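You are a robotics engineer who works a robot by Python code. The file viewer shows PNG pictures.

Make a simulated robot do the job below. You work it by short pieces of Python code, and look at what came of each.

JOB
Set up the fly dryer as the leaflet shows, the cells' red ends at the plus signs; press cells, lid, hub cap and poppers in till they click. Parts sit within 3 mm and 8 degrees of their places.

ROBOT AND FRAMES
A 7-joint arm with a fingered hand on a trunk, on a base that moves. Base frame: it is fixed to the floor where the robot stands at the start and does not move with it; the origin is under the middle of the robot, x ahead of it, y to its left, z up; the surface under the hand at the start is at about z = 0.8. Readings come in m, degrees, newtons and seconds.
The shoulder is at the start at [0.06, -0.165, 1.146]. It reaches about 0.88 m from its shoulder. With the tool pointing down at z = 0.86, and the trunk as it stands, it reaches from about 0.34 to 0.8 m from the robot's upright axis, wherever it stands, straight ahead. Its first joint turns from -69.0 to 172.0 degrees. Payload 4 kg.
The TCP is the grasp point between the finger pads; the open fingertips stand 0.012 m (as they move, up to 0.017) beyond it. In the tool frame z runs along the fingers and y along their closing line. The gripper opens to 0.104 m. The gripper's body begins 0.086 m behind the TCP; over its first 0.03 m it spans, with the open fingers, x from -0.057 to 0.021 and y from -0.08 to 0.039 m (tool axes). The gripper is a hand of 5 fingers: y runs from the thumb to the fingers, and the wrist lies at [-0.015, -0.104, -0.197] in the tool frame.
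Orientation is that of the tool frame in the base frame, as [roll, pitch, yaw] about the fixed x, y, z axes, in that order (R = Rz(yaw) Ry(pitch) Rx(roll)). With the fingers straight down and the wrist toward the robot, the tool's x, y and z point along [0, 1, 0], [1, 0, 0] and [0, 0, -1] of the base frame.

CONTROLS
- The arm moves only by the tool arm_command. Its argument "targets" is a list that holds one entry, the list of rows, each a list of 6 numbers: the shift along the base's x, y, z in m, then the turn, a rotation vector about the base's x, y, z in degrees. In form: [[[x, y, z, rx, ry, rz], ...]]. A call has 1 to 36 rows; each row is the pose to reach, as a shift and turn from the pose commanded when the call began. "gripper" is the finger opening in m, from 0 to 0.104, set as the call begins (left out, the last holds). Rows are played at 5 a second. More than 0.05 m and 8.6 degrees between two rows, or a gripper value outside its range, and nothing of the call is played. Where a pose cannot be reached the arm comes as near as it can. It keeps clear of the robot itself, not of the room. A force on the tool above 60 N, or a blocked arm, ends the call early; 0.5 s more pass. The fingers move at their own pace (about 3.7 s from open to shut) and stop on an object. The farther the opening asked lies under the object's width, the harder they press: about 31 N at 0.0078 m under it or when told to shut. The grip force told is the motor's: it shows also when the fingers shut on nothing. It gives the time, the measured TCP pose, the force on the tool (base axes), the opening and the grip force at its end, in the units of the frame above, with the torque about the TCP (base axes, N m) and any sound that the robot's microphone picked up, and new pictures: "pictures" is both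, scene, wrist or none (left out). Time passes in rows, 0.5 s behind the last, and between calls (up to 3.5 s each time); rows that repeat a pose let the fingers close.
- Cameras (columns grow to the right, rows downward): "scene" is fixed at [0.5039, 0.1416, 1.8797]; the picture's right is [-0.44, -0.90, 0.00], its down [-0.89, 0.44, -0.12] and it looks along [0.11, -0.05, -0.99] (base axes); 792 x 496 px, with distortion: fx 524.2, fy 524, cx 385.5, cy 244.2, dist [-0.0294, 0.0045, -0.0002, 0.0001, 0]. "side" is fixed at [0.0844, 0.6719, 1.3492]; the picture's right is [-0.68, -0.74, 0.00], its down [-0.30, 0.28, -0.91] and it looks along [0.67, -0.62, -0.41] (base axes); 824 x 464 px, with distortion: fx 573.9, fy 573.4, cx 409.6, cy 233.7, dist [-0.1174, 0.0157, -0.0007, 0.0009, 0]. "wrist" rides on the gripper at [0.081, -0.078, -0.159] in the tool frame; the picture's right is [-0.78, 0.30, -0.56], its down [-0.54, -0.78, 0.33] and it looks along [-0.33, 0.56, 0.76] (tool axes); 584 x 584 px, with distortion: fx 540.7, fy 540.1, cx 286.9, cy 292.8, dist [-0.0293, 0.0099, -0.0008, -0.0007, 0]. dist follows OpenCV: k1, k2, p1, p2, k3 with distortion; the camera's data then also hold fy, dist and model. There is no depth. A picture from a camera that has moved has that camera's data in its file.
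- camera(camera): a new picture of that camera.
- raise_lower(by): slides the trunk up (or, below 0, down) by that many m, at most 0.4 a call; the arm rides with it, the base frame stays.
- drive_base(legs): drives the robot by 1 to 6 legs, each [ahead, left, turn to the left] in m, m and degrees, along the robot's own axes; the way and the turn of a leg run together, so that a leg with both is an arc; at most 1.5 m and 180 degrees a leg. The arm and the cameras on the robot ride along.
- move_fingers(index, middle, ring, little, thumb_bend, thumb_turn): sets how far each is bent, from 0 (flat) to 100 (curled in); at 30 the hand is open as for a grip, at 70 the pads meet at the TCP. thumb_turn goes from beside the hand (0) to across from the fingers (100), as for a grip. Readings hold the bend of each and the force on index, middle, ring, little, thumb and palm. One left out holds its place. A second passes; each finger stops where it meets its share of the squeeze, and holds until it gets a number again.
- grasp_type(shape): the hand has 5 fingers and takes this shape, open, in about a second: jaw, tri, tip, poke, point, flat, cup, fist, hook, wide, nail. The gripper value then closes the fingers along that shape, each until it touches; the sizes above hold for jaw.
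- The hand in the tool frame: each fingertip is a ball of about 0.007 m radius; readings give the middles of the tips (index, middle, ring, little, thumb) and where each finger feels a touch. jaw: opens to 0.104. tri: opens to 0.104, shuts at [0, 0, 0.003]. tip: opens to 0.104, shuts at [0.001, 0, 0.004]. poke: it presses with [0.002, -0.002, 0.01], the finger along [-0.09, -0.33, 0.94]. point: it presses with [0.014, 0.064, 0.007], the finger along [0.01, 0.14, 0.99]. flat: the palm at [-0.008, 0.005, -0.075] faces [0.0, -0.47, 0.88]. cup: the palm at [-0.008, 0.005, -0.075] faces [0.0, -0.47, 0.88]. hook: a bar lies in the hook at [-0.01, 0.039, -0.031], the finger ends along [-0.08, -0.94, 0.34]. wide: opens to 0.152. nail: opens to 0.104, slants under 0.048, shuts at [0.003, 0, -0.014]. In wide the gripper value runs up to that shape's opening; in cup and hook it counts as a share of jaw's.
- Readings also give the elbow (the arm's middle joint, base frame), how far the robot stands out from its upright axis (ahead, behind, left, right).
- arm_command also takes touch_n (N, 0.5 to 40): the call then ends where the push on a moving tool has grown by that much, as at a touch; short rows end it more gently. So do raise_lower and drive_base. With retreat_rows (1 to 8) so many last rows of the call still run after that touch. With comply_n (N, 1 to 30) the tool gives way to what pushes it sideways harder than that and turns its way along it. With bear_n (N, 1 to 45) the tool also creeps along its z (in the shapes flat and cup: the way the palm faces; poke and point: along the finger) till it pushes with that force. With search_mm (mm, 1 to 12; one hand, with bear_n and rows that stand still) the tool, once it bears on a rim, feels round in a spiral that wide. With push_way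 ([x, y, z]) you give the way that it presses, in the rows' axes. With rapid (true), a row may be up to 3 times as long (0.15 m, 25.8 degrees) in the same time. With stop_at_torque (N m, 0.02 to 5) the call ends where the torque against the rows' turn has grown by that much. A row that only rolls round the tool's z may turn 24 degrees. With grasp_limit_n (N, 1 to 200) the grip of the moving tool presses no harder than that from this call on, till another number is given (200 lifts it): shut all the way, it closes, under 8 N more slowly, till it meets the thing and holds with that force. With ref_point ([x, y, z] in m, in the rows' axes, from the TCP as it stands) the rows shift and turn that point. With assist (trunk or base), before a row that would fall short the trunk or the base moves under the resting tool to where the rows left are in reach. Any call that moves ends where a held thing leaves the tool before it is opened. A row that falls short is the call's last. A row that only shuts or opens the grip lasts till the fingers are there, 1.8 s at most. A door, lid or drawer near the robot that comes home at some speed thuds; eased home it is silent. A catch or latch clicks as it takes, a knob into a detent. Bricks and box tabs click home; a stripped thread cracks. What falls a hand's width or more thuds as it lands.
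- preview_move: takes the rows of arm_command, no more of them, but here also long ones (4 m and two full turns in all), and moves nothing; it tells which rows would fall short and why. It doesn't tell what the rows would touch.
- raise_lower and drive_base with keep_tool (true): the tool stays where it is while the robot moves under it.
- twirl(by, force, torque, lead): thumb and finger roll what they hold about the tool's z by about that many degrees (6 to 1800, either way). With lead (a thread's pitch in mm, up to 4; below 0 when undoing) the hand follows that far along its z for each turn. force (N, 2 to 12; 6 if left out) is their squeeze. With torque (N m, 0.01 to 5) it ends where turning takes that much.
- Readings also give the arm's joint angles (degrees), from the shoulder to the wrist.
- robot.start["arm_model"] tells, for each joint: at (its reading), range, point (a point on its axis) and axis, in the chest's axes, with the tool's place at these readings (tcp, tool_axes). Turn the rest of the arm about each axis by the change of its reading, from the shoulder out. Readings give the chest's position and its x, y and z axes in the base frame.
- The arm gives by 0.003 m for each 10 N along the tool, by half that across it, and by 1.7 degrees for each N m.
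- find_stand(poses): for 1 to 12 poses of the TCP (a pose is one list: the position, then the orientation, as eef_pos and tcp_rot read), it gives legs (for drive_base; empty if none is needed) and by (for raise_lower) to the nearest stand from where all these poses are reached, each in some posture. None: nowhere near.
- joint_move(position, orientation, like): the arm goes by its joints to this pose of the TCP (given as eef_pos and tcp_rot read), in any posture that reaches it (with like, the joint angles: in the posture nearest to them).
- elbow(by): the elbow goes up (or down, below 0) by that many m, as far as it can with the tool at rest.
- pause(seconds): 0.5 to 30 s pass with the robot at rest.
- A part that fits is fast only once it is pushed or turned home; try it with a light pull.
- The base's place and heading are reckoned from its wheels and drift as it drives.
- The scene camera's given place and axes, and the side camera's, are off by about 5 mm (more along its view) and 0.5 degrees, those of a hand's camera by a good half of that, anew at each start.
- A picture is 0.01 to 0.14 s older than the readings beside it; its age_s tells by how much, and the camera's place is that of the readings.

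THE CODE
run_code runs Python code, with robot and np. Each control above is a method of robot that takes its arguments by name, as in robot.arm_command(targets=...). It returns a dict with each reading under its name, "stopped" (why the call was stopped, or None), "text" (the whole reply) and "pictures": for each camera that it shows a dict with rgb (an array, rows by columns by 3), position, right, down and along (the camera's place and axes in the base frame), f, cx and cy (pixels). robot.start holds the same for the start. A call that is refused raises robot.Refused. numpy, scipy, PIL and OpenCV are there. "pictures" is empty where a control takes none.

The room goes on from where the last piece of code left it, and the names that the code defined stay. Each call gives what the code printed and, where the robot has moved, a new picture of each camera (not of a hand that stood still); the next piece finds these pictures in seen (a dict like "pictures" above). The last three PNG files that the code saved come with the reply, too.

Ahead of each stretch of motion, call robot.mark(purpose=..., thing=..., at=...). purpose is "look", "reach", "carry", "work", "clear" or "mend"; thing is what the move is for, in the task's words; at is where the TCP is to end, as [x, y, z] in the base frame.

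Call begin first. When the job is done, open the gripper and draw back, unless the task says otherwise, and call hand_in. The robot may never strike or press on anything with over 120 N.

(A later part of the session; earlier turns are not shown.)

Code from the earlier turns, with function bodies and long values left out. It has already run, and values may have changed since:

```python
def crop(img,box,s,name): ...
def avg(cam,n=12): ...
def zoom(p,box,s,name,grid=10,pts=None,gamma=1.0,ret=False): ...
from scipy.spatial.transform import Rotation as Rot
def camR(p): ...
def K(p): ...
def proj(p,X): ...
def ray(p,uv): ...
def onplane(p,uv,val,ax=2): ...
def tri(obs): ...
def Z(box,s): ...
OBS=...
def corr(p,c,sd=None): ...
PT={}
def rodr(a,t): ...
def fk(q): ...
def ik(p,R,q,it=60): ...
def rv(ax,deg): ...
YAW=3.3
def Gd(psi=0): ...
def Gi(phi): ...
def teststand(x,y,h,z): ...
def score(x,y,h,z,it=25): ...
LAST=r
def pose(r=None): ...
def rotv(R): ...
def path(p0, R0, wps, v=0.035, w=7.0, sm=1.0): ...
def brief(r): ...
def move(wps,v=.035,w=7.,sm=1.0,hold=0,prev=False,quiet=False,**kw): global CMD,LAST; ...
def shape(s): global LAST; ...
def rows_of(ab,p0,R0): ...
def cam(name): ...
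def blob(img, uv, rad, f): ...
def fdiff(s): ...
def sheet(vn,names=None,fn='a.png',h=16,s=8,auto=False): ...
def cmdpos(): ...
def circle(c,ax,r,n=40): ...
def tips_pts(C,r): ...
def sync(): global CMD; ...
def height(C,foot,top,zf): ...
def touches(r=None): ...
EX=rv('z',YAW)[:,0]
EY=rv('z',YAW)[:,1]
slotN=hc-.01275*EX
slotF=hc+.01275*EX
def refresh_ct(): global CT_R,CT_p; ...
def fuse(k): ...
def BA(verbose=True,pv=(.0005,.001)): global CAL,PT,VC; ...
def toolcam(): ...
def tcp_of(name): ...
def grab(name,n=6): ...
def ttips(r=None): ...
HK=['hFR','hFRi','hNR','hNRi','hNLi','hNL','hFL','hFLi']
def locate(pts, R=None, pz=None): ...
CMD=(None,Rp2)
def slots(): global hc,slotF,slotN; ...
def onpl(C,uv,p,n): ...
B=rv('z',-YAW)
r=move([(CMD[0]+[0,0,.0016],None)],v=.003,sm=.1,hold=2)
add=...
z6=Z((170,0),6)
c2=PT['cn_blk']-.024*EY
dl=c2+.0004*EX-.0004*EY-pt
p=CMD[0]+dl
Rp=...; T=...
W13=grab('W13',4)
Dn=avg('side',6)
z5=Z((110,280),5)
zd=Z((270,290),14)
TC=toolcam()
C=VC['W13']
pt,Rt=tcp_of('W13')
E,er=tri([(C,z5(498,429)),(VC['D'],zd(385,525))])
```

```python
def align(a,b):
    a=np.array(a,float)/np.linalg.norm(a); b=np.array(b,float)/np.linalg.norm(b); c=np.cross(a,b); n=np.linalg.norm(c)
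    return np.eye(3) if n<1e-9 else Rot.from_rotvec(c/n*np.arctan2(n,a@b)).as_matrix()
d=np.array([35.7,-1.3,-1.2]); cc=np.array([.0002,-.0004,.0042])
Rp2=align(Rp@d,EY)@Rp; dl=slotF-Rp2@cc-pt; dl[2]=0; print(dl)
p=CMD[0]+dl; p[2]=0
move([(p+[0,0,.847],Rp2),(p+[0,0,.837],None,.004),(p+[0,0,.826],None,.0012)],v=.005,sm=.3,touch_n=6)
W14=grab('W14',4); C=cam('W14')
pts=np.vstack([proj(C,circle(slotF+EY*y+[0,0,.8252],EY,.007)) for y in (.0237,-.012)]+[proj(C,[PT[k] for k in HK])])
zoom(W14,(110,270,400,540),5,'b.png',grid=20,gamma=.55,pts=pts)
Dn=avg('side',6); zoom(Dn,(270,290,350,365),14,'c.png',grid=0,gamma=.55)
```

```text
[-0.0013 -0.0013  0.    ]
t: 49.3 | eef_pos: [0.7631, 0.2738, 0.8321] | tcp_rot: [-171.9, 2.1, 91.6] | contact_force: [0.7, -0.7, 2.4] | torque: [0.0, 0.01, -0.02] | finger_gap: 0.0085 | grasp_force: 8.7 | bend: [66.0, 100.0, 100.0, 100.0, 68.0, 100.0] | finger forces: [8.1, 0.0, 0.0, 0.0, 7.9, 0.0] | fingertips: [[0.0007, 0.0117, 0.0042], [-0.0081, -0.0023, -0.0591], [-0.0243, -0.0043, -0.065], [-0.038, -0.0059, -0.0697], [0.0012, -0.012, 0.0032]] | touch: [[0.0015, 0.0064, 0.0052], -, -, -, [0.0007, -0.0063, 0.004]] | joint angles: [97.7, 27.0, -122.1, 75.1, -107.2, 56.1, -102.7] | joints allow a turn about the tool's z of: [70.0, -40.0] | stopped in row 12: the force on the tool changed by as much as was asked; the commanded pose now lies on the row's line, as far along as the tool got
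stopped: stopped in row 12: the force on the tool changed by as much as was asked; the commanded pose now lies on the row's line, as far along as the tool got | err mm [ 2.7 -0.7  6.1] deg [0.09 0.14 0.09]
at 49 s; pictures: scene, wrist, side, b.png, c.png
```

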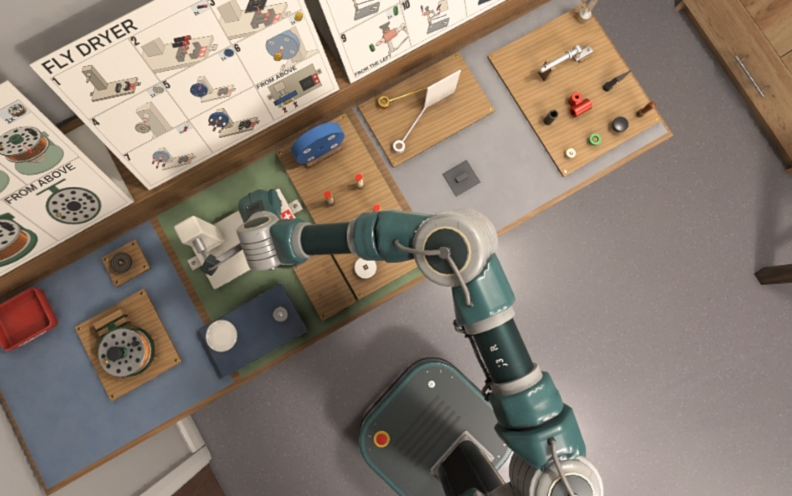

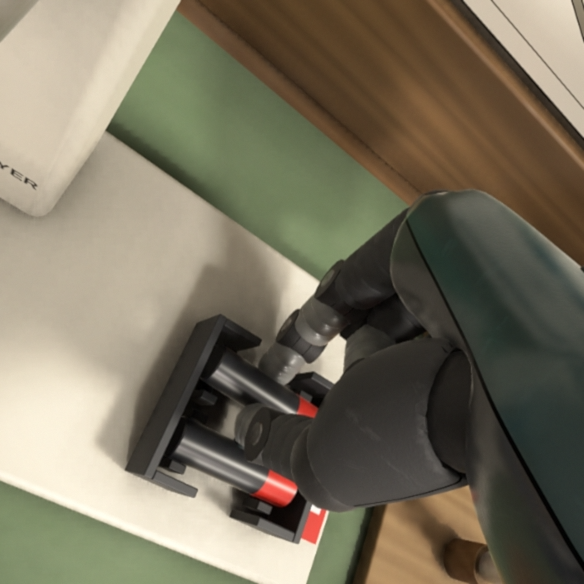

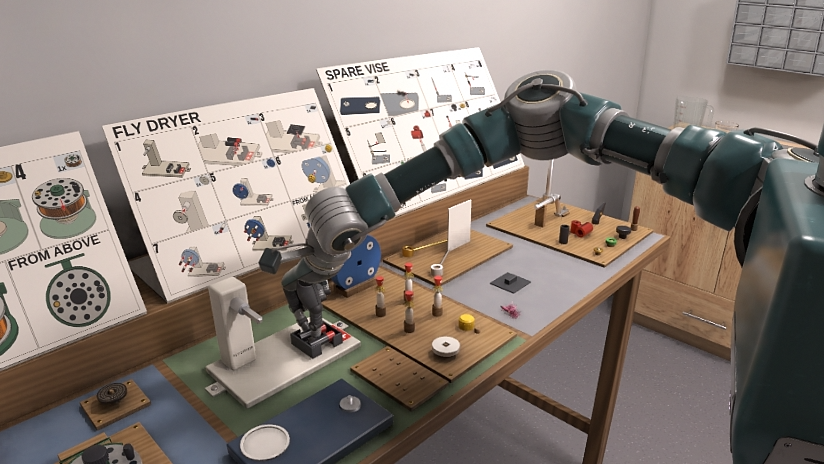

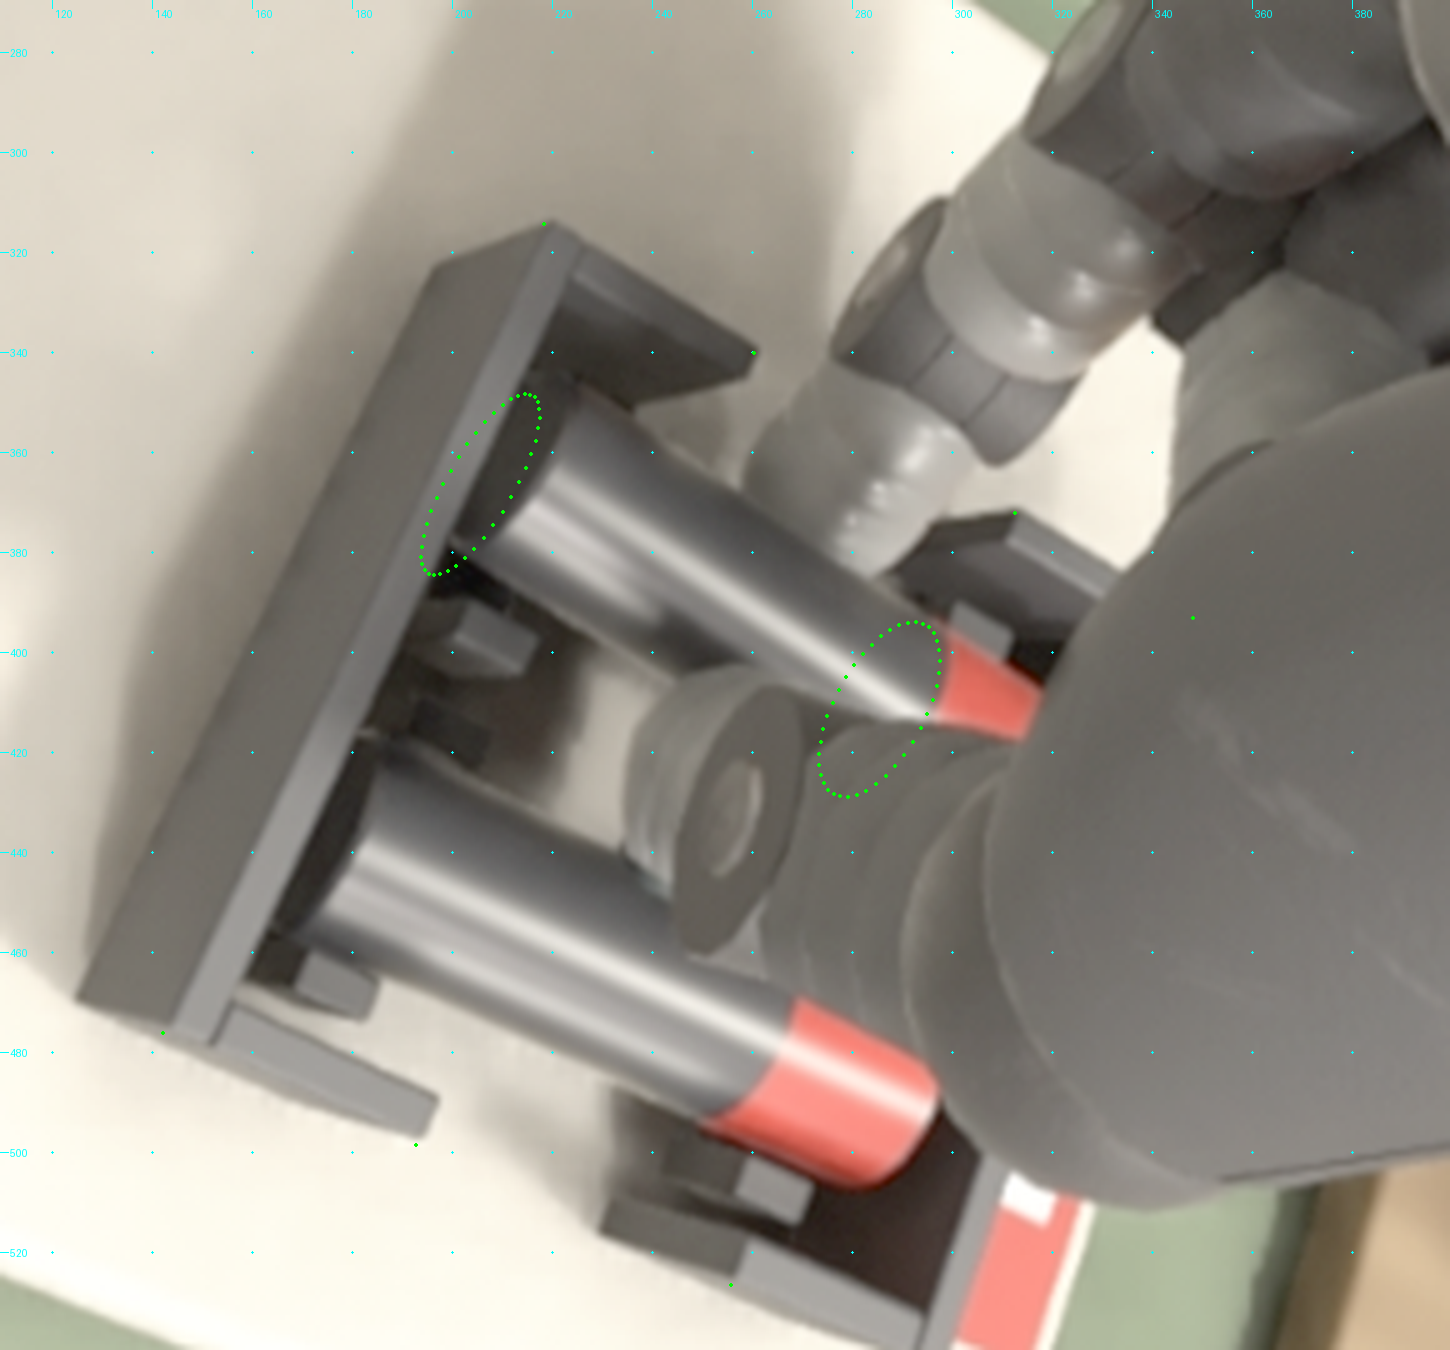

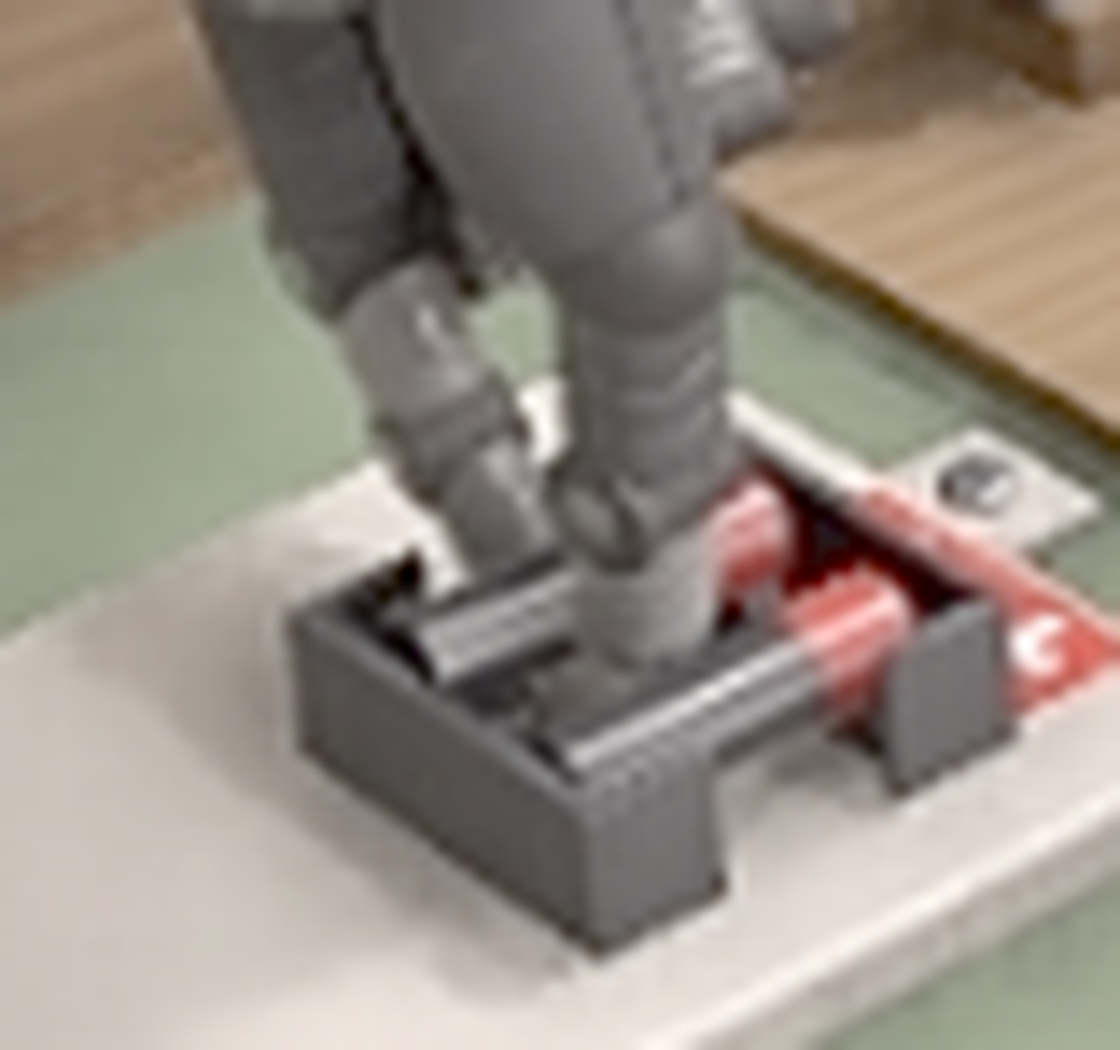

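```python
CMD=(None,Rp2); p=sync(); print(p)
robot.mark(purpose='work',thing='second cell',at=[p[0],p[1],0.829])
r=move([(p+[0,0,-.001],None),(p+[0,0,-.008],None)],v=.001,sm=.2,touch_n=15,gripper=0.0,grasp_limit_n=18)
W15=grab('W15',4); C=cam('W15')
pts=np.vstack([proj(C,circle(slotF+EY*y+[0,0,.8252],EY,.007)) for y in (.0237,-.012)]+[proj(C,[PT[k] for k in HK])])
zoom(W15,(110,270,400,540),5,'b.png',grid=20,gamma=.55,pts=pts)
```

```text
[0.7604 0.2747 0.8328]
t: 51.3 | eef_pos: [0.7611, 0.2749, 0.8303] | tcp_rot: [-172.2, 1.8, 91.5] | contact_force: [1.0, -0.4, 8.2] | torque: [-0.02, 0.05, 0.01] | finger_gap: 0.0087 | grasp_force: 18.2 | bend: [67.0, 100.0, 100.0, 100.0, 67.0, 100.0] | finger forces: [18.0, 0.0, 0.0, 0.0, 20.8, 0.0] | fingertips: [[0.0007, 0.0117, 0.0042], [-0.0081, -0.0023, -0.0591], [-0.0243, -0.0043, -0.065], [-0.038, -0.0059, -0.0697], [0.0001, -0.0111, 0.0034]] | touch: [[0.0009, 0.0075, 0.0039], -, -, -, [0.0001, -0.0065, 0.0036]] | joint angles: [97.3, 26.9, -122.1, 74.9, -107.6, 55.6, -102.4] | joints allow a turn about the tool's z of: [70.0, -40.0]
stopped: None | err mm [0.7 0.2 5.5] deg [ 0.4  -0.16  0.  ]
at 51 s; pictures: scene, wrist, side, b.png
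```

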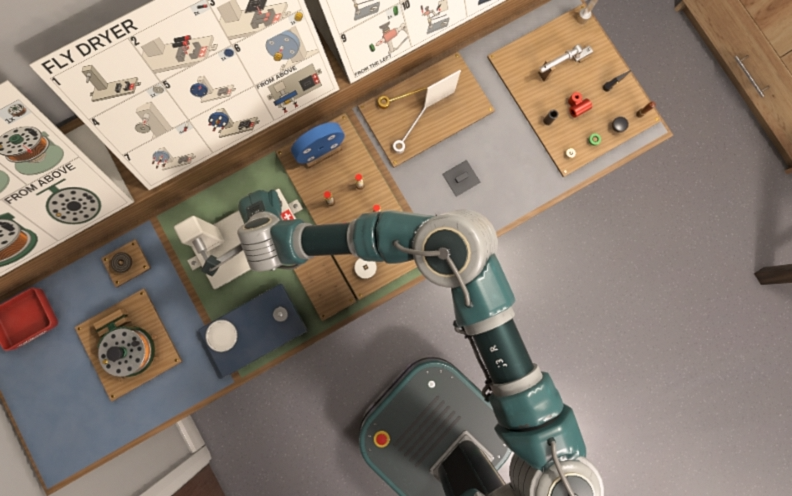

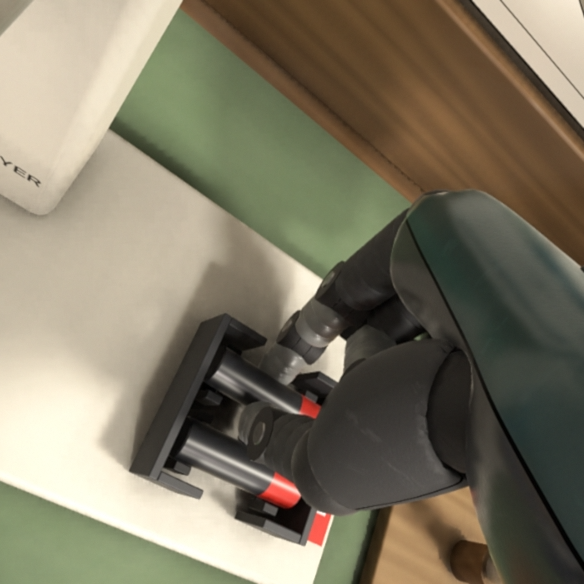

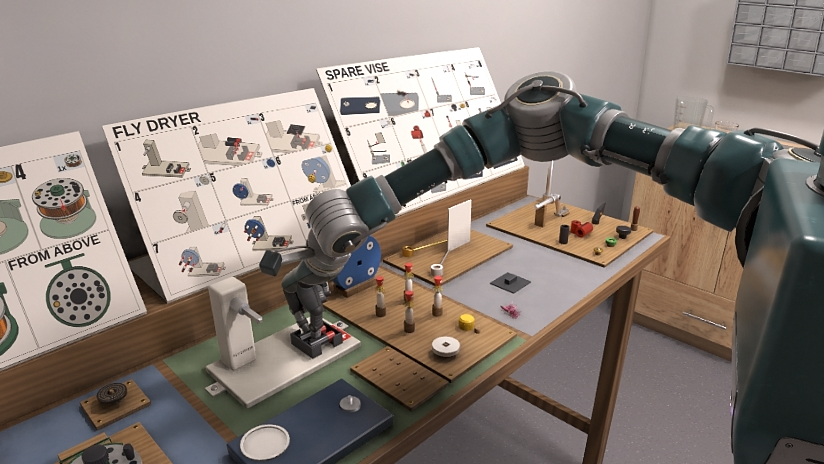

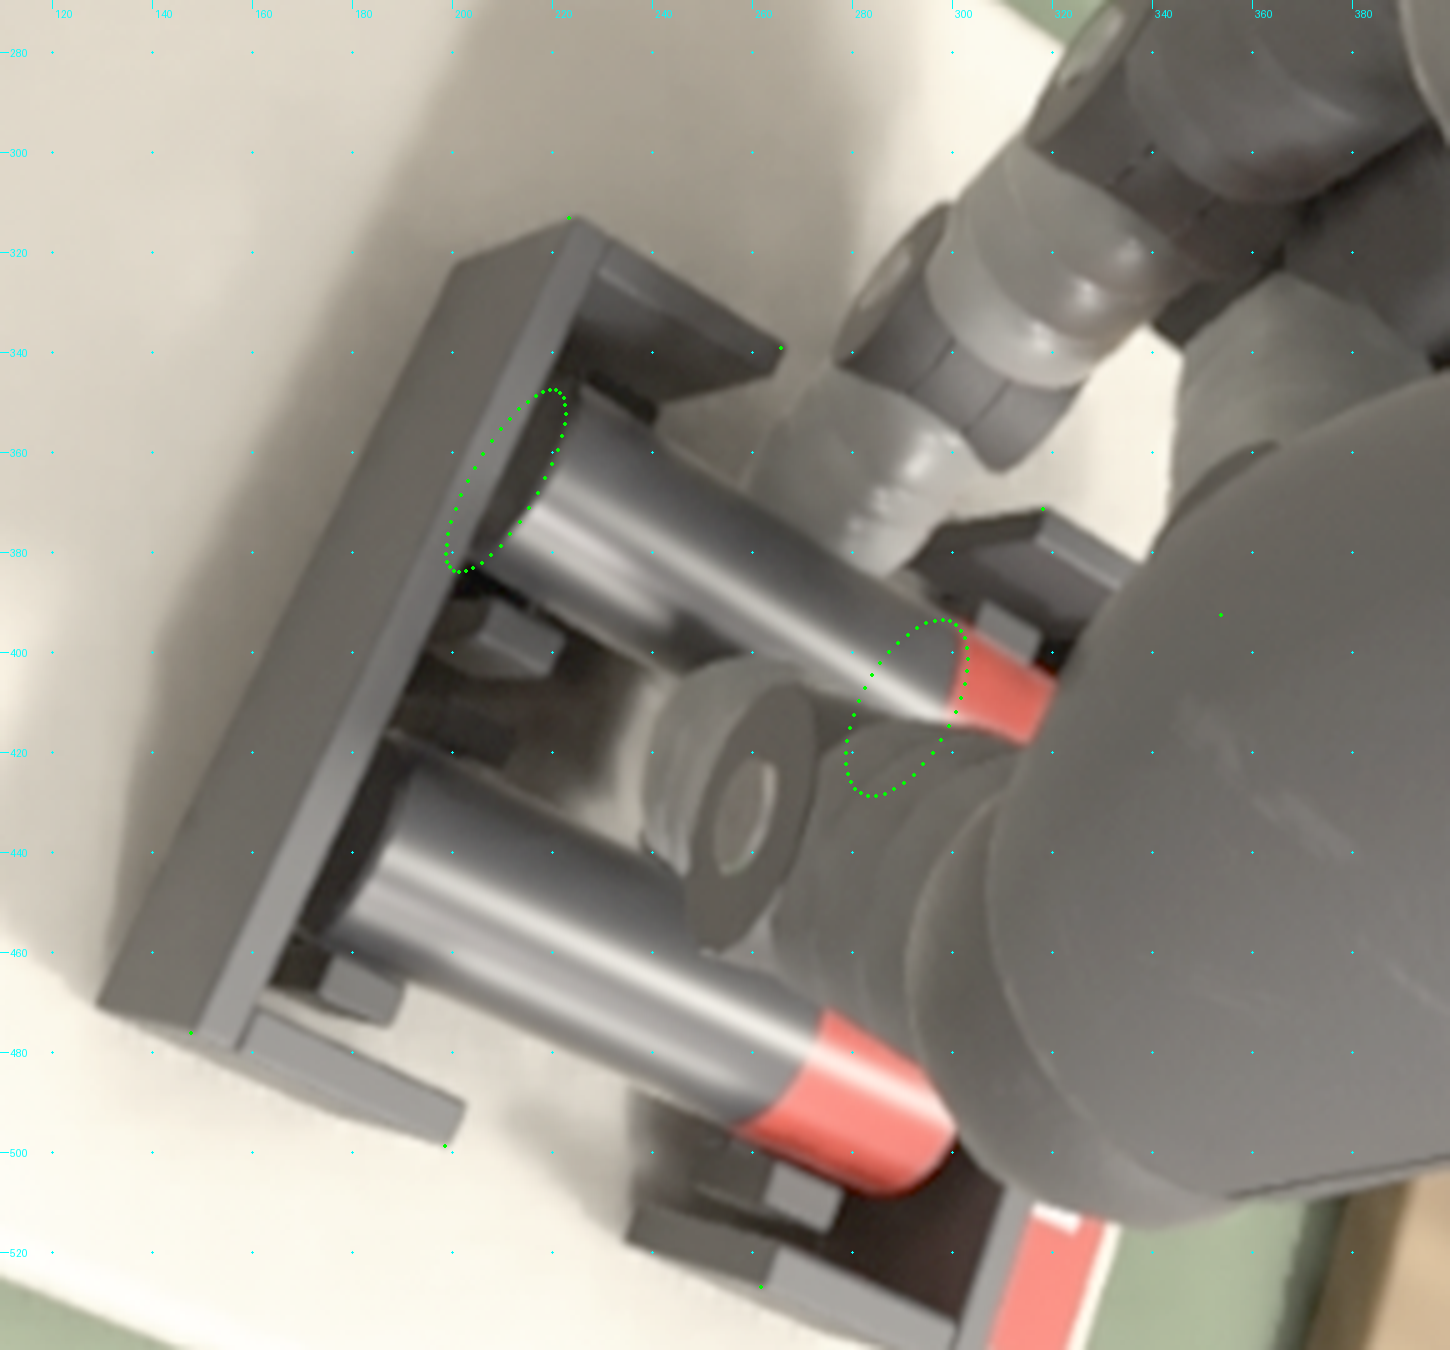

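```python
r=move([(CMD[0]+[0,0,-.005],None)],v=.00125,sm=.1,touch_n=12)
if 'heard' in r['text']:
    p=CMD[0].copy(); p[2]=0
    r=move([(p+[0,0,.8325],None)],v=.004,sm=.2,hold=2)
```

```text
t: 52.5 | eef_pos: [0.7631, 0.2758, 0.828] | tcp_rot: [-172.2, 1.7, 91.5] | contact_force: [-0.9, -2.6, 15.7] | torque: [0.02, 0.18, -0.05] | finger_gap: 0.0088 | grasp_force: 18.0 | bend: [67.0, 100.0, 100.0, 100.0, 67.0, 100.0] | finger forces: [17.1, 0.0, 0.0, 0.0, 35.3, 0.0] | fingertips: [[0.0008, 0.0104, 0.0038], [-0.0081, -0.0023, -0.0591], [-0.0243, -0.0043, -0.065], [-0.038, -0.0059, -0.0697], [0.0001, -0.0111, 0.0034]] | touch: [[0.0008, 0.0077, 0.0037], -, -, -, [0.0006, -0.0098, 0.0038]] | joint angles: [96.8, 26.7, -122.0, 74.1, -107.4, 55.4, -102.7] | joints allow a turn about the tool's z of: [70.0, -40.0] | heard: snap
stopped: None | err mm [2.7 1.1 8.2] deg [ 0.5  -0.15  0.  ]
t: 53.9 | eef_pos: [0.7615, 0.276, 0.8298] | tcp_rot: [-171.9, 2.0, 91.6] | contact_force: [2.5, 0.3, -4.7] | mean force: [2.08, 0.57, -4.7] | torque: [0.0, 0.03, 0.03] | finger_gap: 0.0085 | grasp_force: 18.0 | bend: [66.0, 100.0, 100.0, 100.0, 67.0, 100.0] | finger forces: [16.5, 0.1, 0.0, 0.0, 12.2, 0.0] | fingertips: [[0.0012, 0.011, 0.0036], [-0.0081, -0.0023, -0.0591], [-0.0243, -0.0043, -0.065], [-0.038, -0.0059, -0.0697], [0.0001, -0.0111, 0.0034]] | touch: [[0.0012, 0.0067, 0.0053], -, -, -, [0.0004, -0.006, 0.0045]] | joint angles: [97.5, 27.2, -122.1, 75.4, -107.6, 56.0, -102.4] | joints allow a turn about the tool's z of: [70.0, -40.0]
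stopped: None | err mm [ 1.1  1.3 -2.7] deg [0.19 0.14 0.09]
at 54 s; pictures: scene, wrist, side
```

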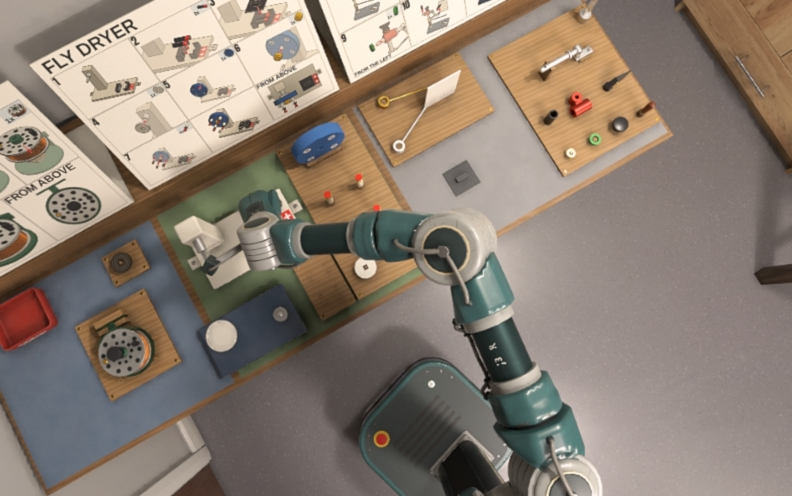

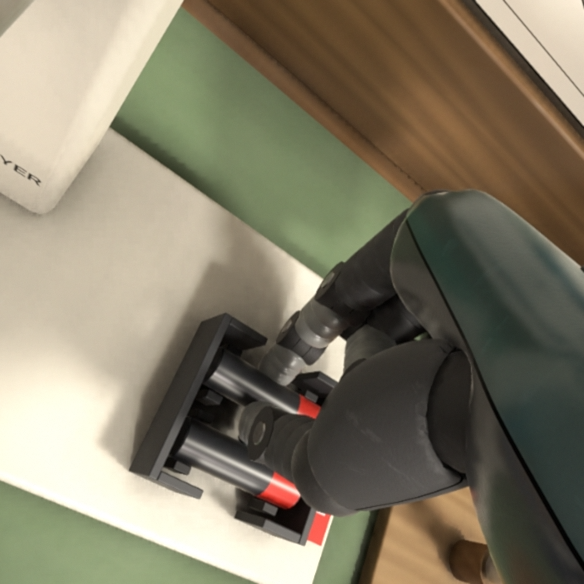

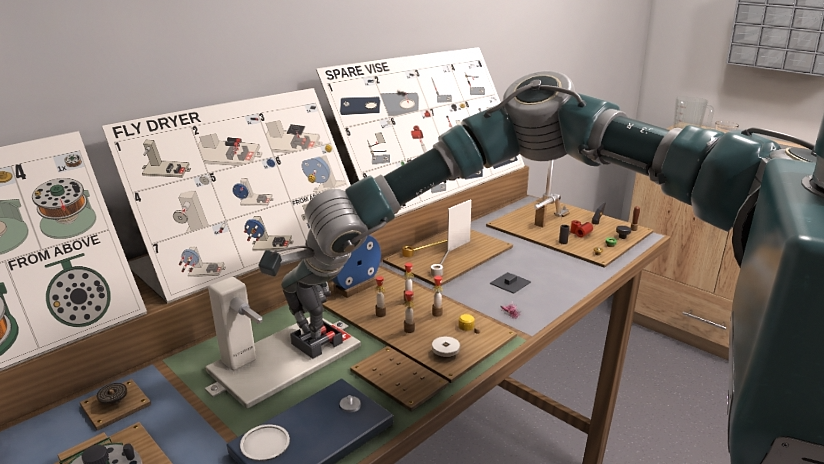

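```python
p=CMD[0].copy(); p[2]=0
robot.mark(purpose='clear',thing='second cell',at=[p[0],p[1],.88])
move([(p+.002*EX+[0,0,.8325],None)],sm=.1,hold=1,gripper=.016)
LK=['lFL','lFR','lNR','lNL']; lc=np.mean([PT[k] for k in LK],0); print(lc); pl=lc*[1,1,0]
robot.mark(purpose='reach',thing='lid',at=[pl[0],pl[1],.816])
wps=[(p+.002*EX+[0,0,.85],None,.012),(p+[-.01,-.03,.925],Gd(0)),(pl+[.01,.06,.93],Gd(.9)),(pl+[0,.0025,.865],None,.025)]
move(wps,prev=True); move(wps,sm=.8)
shape('tri')
W16=grab('W16',4); C=cam('W16')
zoom(W16,(110,320,370,560),5,'b.png',grid=20,gamma=.7,pts=proj(C,[PT[k] for k in LK]))
Dn=avg('side',6); zoom(Dn,(270,300,365,370),12,'c.png',grid=0,gamma=.55)
```

```text
t: 54.8 | eef_pos: [0.7642, 0.275, 0.8324] | tcp_rot: [-171.9, 2.0, 91.6] | contact_force: [0.2, 0.7, 1.5] | torque: [0.03, -0.02, 0.02] | finger_gap: 0.0127 | grasp_force: 0.1 | bend: [64.0, 100.0, 100.0, 100.0, 65.0, 100.0] | finger forces: [0.0, 0.1, 0.1, 0.0, 0.2, 0.1] | fingertips: [[0.0004, 0.0139, 0.0043], [-0.0081, -0.0023, -0.0591], [-0.0243, -0.0043, -0.065], [-0.038, -0.0059, -0.0697], [0.0002, -0.0144, 0.0029]] | joint angles: [97.5, 27.1, -121.9, 74.8, -107.2, 56.0, -103.0] | joints allow a turn about the tool's z of: [70.0, -40.0]
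stopped: None | err mm [ 1.8  0.2 -0.1] deg [0.19 0.14 0.09]
[ 0.6775 -0.1287  0.8027]
19 rows; every row is in reach
fingertips at the last pose, as now bent (base frame): [[0.691, -0.124, 0.861], [0.676, -0.134, 0.924], [0.675, -0.152, 0.93], [0.674, -0.164, 0.935], [0.664, -0.127, 0.862]]
t: 59.0 | eef_pos: [0.6794, -0.1265, 0.8649] | tcp_rot: [-180.0, -0.1, 94.0] | contact_force: [0.0, 1.0, 0.4] | torque: [-0.01, -0.02, -0.02] | finger_gap: 0.0153 | grasp_force: 0.0 | bend: [63.0, 93.0, 95.0, 96.0, 63.0, 100.0] | finger forces: [0.0, 0.0, 0.0, 0.0, 0.1, 0.0] | fingertips: [[0.001, 0.0153, 0.0046], [-0.0084, -0.0041, -0.0475], [-0.0249, -0.007, -0.056], [-0.0376, -0.0082, -0.0614], [-0.0002, -0.0161, 0.0026]] | joint angles: [112.2, 97.6, -123.7, 106.1, -117.3, 47.6, -143.9] | joints allow a turn about the tool's z of: [330.0, -10.0]
stopped: None | err mm [ 1.9 -0.3 -0.1] deg [ 0.1   0.01 -0.2 ]
t: 59.9 | eef_pos: [0.679, -0.1263, 0.865] | tcp_rot: [-180.0, -0.1, 94.0] | contact_force: [0.2, 0.3, -0.6] | torque: [-0.04, 0.03, 0.02] | finger_gap: 0.0997 | grasp_force: 0.0 | bend: [31.0, 34.0, 95.0, 96.0, 33.0, 97.0] | finger forces: [0.0, 0.0, 0.1, 0.0, 0.1, 0.1] | fingertips: [[0.0075, 0.0587, 0.0034], [-0.0089, 0.0538, 0.004], [-0.0249, -0.007, -0.056], [-0.0376, -0.0082, -0.0614], [-0.0004, -0.0601, 0.0021]] | joint angles: [112.2, 97.7, -123.7, 106.2, -117.4, 47.6, -143.8]
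at 60 s; pictures: scene, wrist, side, b.png, c.png
```

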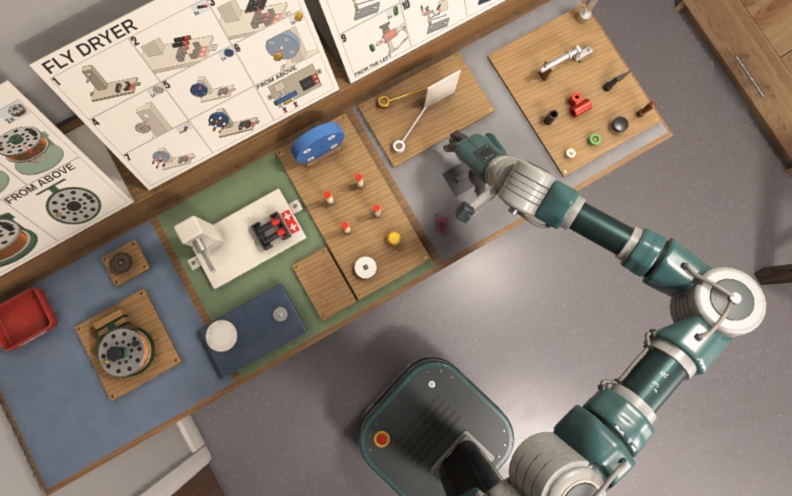

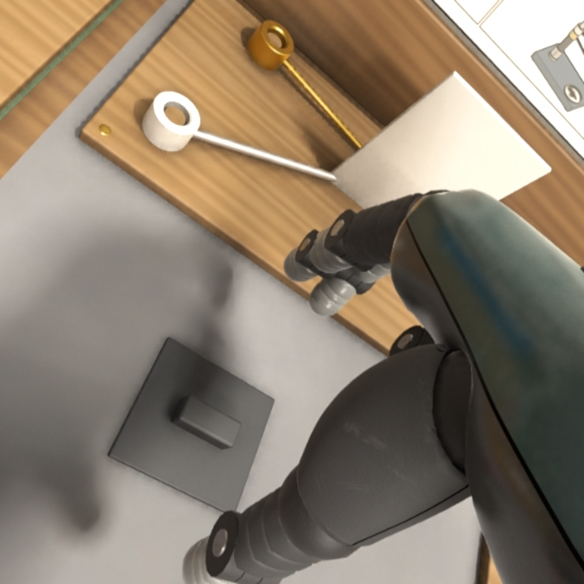

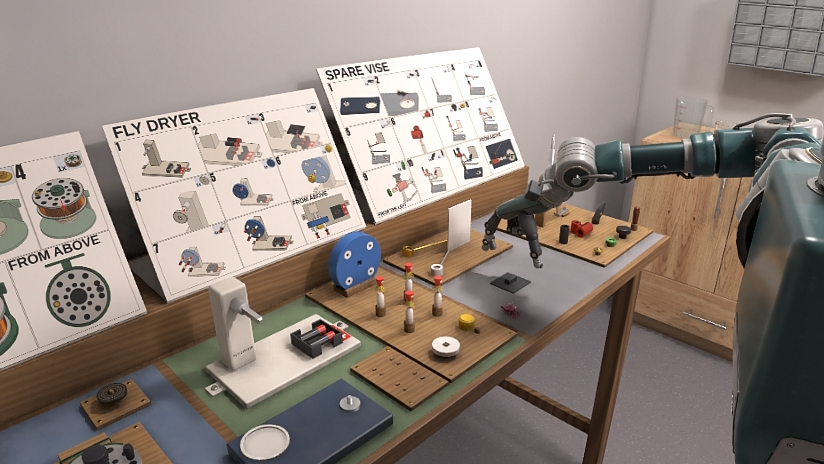

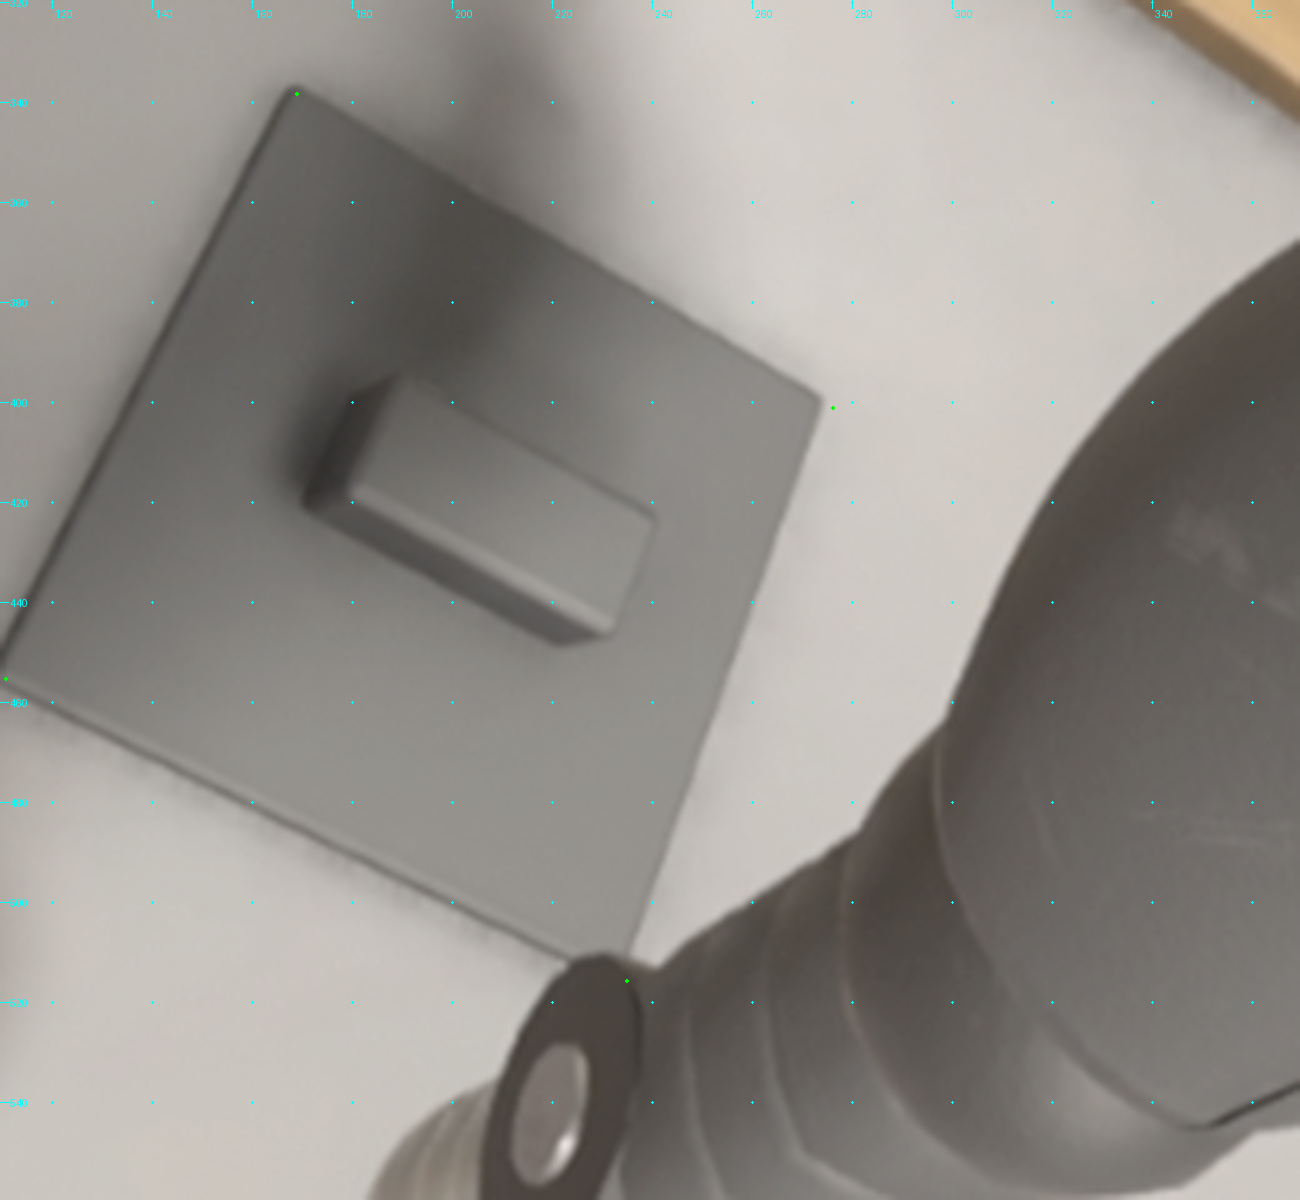

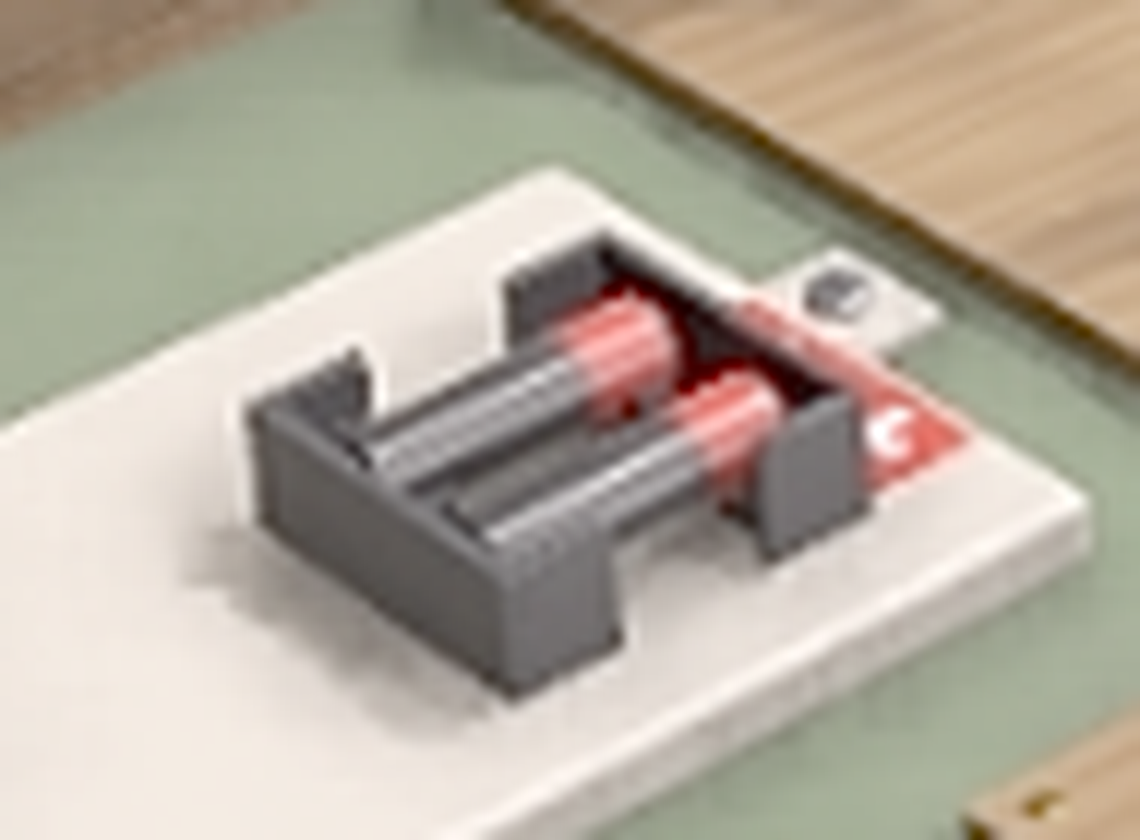

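```python
z5=Z((110,320),5)
for k,u in {'lFL':(295,83),'lFR':(825,399),'lNL':(0,676)}.items(): OBS[k]['W16']=z5(*u)
BA(verbose=LK); slots(); TC=toolcam(); C=VC['W16']; lc=np.mean([PT[k] for k in LK],0)
print(height(C,z5(301,506),z5(349,494),lc[2]),height(C,z5(561,648),z5(611,637),lc[2]))
hh=height(C,z5(301,506),z5(349,494),lc[2])[1]
H=np.array([onplane(C,z5(*u),lc[2]+hh) for u in [(349,494),(611,637),(660,517),(404,365)]]); print(H,H.mean(0),lc)
ey=(PT['lFL']-PT['lFR']); ex=PT['lFL']-PT['lNL']; ly=(np.degrees(np.arctan2(-ey[0],ey[1]))+np.degrees(np.arctan2(ex[1],ex[0])))/2; print('lid yaw',ly)
Rg=Gd(ly-YAW); dl=lc+.0008*EY-tcp_of('W16')[0]; dl[2]=0; print(dl)
p=CMD[0]+dl; p[2]=0
move([(p+[0,0,.835],Rg),(p+[0,0,.8245],None,.003)],v=.0045,sm=.6,gripper=.026)
W17=grab('W17',3); C=cam('W17')
zoom(W17,(130,280,390,520),5,'b.png',grid=20,gamma=.7,pts=np.vstack([proj(C,[PT[k] for k in LK]),ttips()]))
```

```text
cost 63.1 n 276 W [ 2.4213 -0.9373  3.0836] [-0.1473 -0.2987 -0.148 ]
{'W0': [0.0, -0.0, -0.0], 'W1': [0.1, -0.1, 0.3], 'W2': [-0.5, 0.2, -0.4], 'W3': [-0.3, -0.0, -0.5], 'W4': [0.2, -0.2, 0.4], 'W5': [0.4, 0.1, 0.0], 'W8': [0.4, 0.4, -0.1], 'W10': [-0.1, 0.1, -0.2], 'W12': [-0.4, -0.3, 0.3], 'W13': [0.1, -0.3, 0.1], 'W16': [0.1, 0.2, 0.1]}
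lFL [ 0.7034 -0.0956  0.8028] [0.5 0.5 0.7] {'S': [0.0, -0.2], 'D': [-0.2, 0.0], 'W5': [0.1, -0.3], 'W16': [-0.2, 0.2]}
lFR [ 0.7079 -0.1563  0.8029] [0.6 0.6 0.7] {'S': [0.3, 0.1], 'D': [-0.4, -0.1], 'W0': [-0.2, -0.0], 'W5': [-0.2, 0.1], 'W16': [0.2, 0.1]}
lNR [ 0.6519 -0.1604  0.8027] [0.6 0.7 0.8] {'S': [0.0, 0.1], 'D': [0.1, -0.3], 'W5': [-0.2, 0.1]}
lNL [ 0.6472 -0.1002  0.8026] [0.5 0.5 0.7] {'S': [-0.1, -0.2], 'D': [0.3, 0.1], 'W5': [0.2, 0.4], 'W16': [0.1, -0.2]}
holder [0.7481 0.275  0.8335]
(array([ 0.6714, -0.1151,  0.8027]), np.float64(0.00990000000000002), np.float64(1.1258455201477053)) (array([ 0.6732, -0.1423,  0.8027]), np.float64(0.009399999999999964), np.float64(0.08688682974016369))
[[ 0.6711 -0.1155  0.8126]
 [ 0.673  -0.1421  0.8126]
 [ 0.6845 -0.1416  0.8126]
 [ 0.6831 -0.1143  0.8126]] [ 0.6779 -0.1284  0.8126] [ 0.6776 -0.1282  0.8027]
lid yaw 4.463722263373306
[-0.0007 -0.0017  0.    ]
t: 62.8 | eef_pos: [0.6764, -0.1287, 0.824] | tcp_rot: [-179.8, -0.1, 94.7] | contact_force: [-0.4, 0.2, -0.2] | torque: [0.01, -0.01, -0.01] | finger_gap: 0.0254 | grasp_force: 0.0 | bend: [60.0, 60.0, 95.0, 96.0, 61.0, 100.0] | finger forces: [0.0, 0.1, 0.0, 0.0, 0.0, 0.0] | fingertips: [[0.0091, 0.0197, 0.0037], [-0.0097, 0.0203, 0.0033], [-0.0249, -0.007, -0.056], [-0.0376, -0.0082, -0.0614], [-0.0003, -0.0206, 0.0026]] | joint angles: [103.0, 95.1, -123.3, 103.7, -120.9, 39.0, -139.3] | joints allow a turn about the tool's z of: [330.0, -10.0]
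stopped: None | err mm [-0.4 -0.9 -0.5] deg [0.08 0.21 0.24]
at 63 s; pictures: scene, wrist, side, b.png
```

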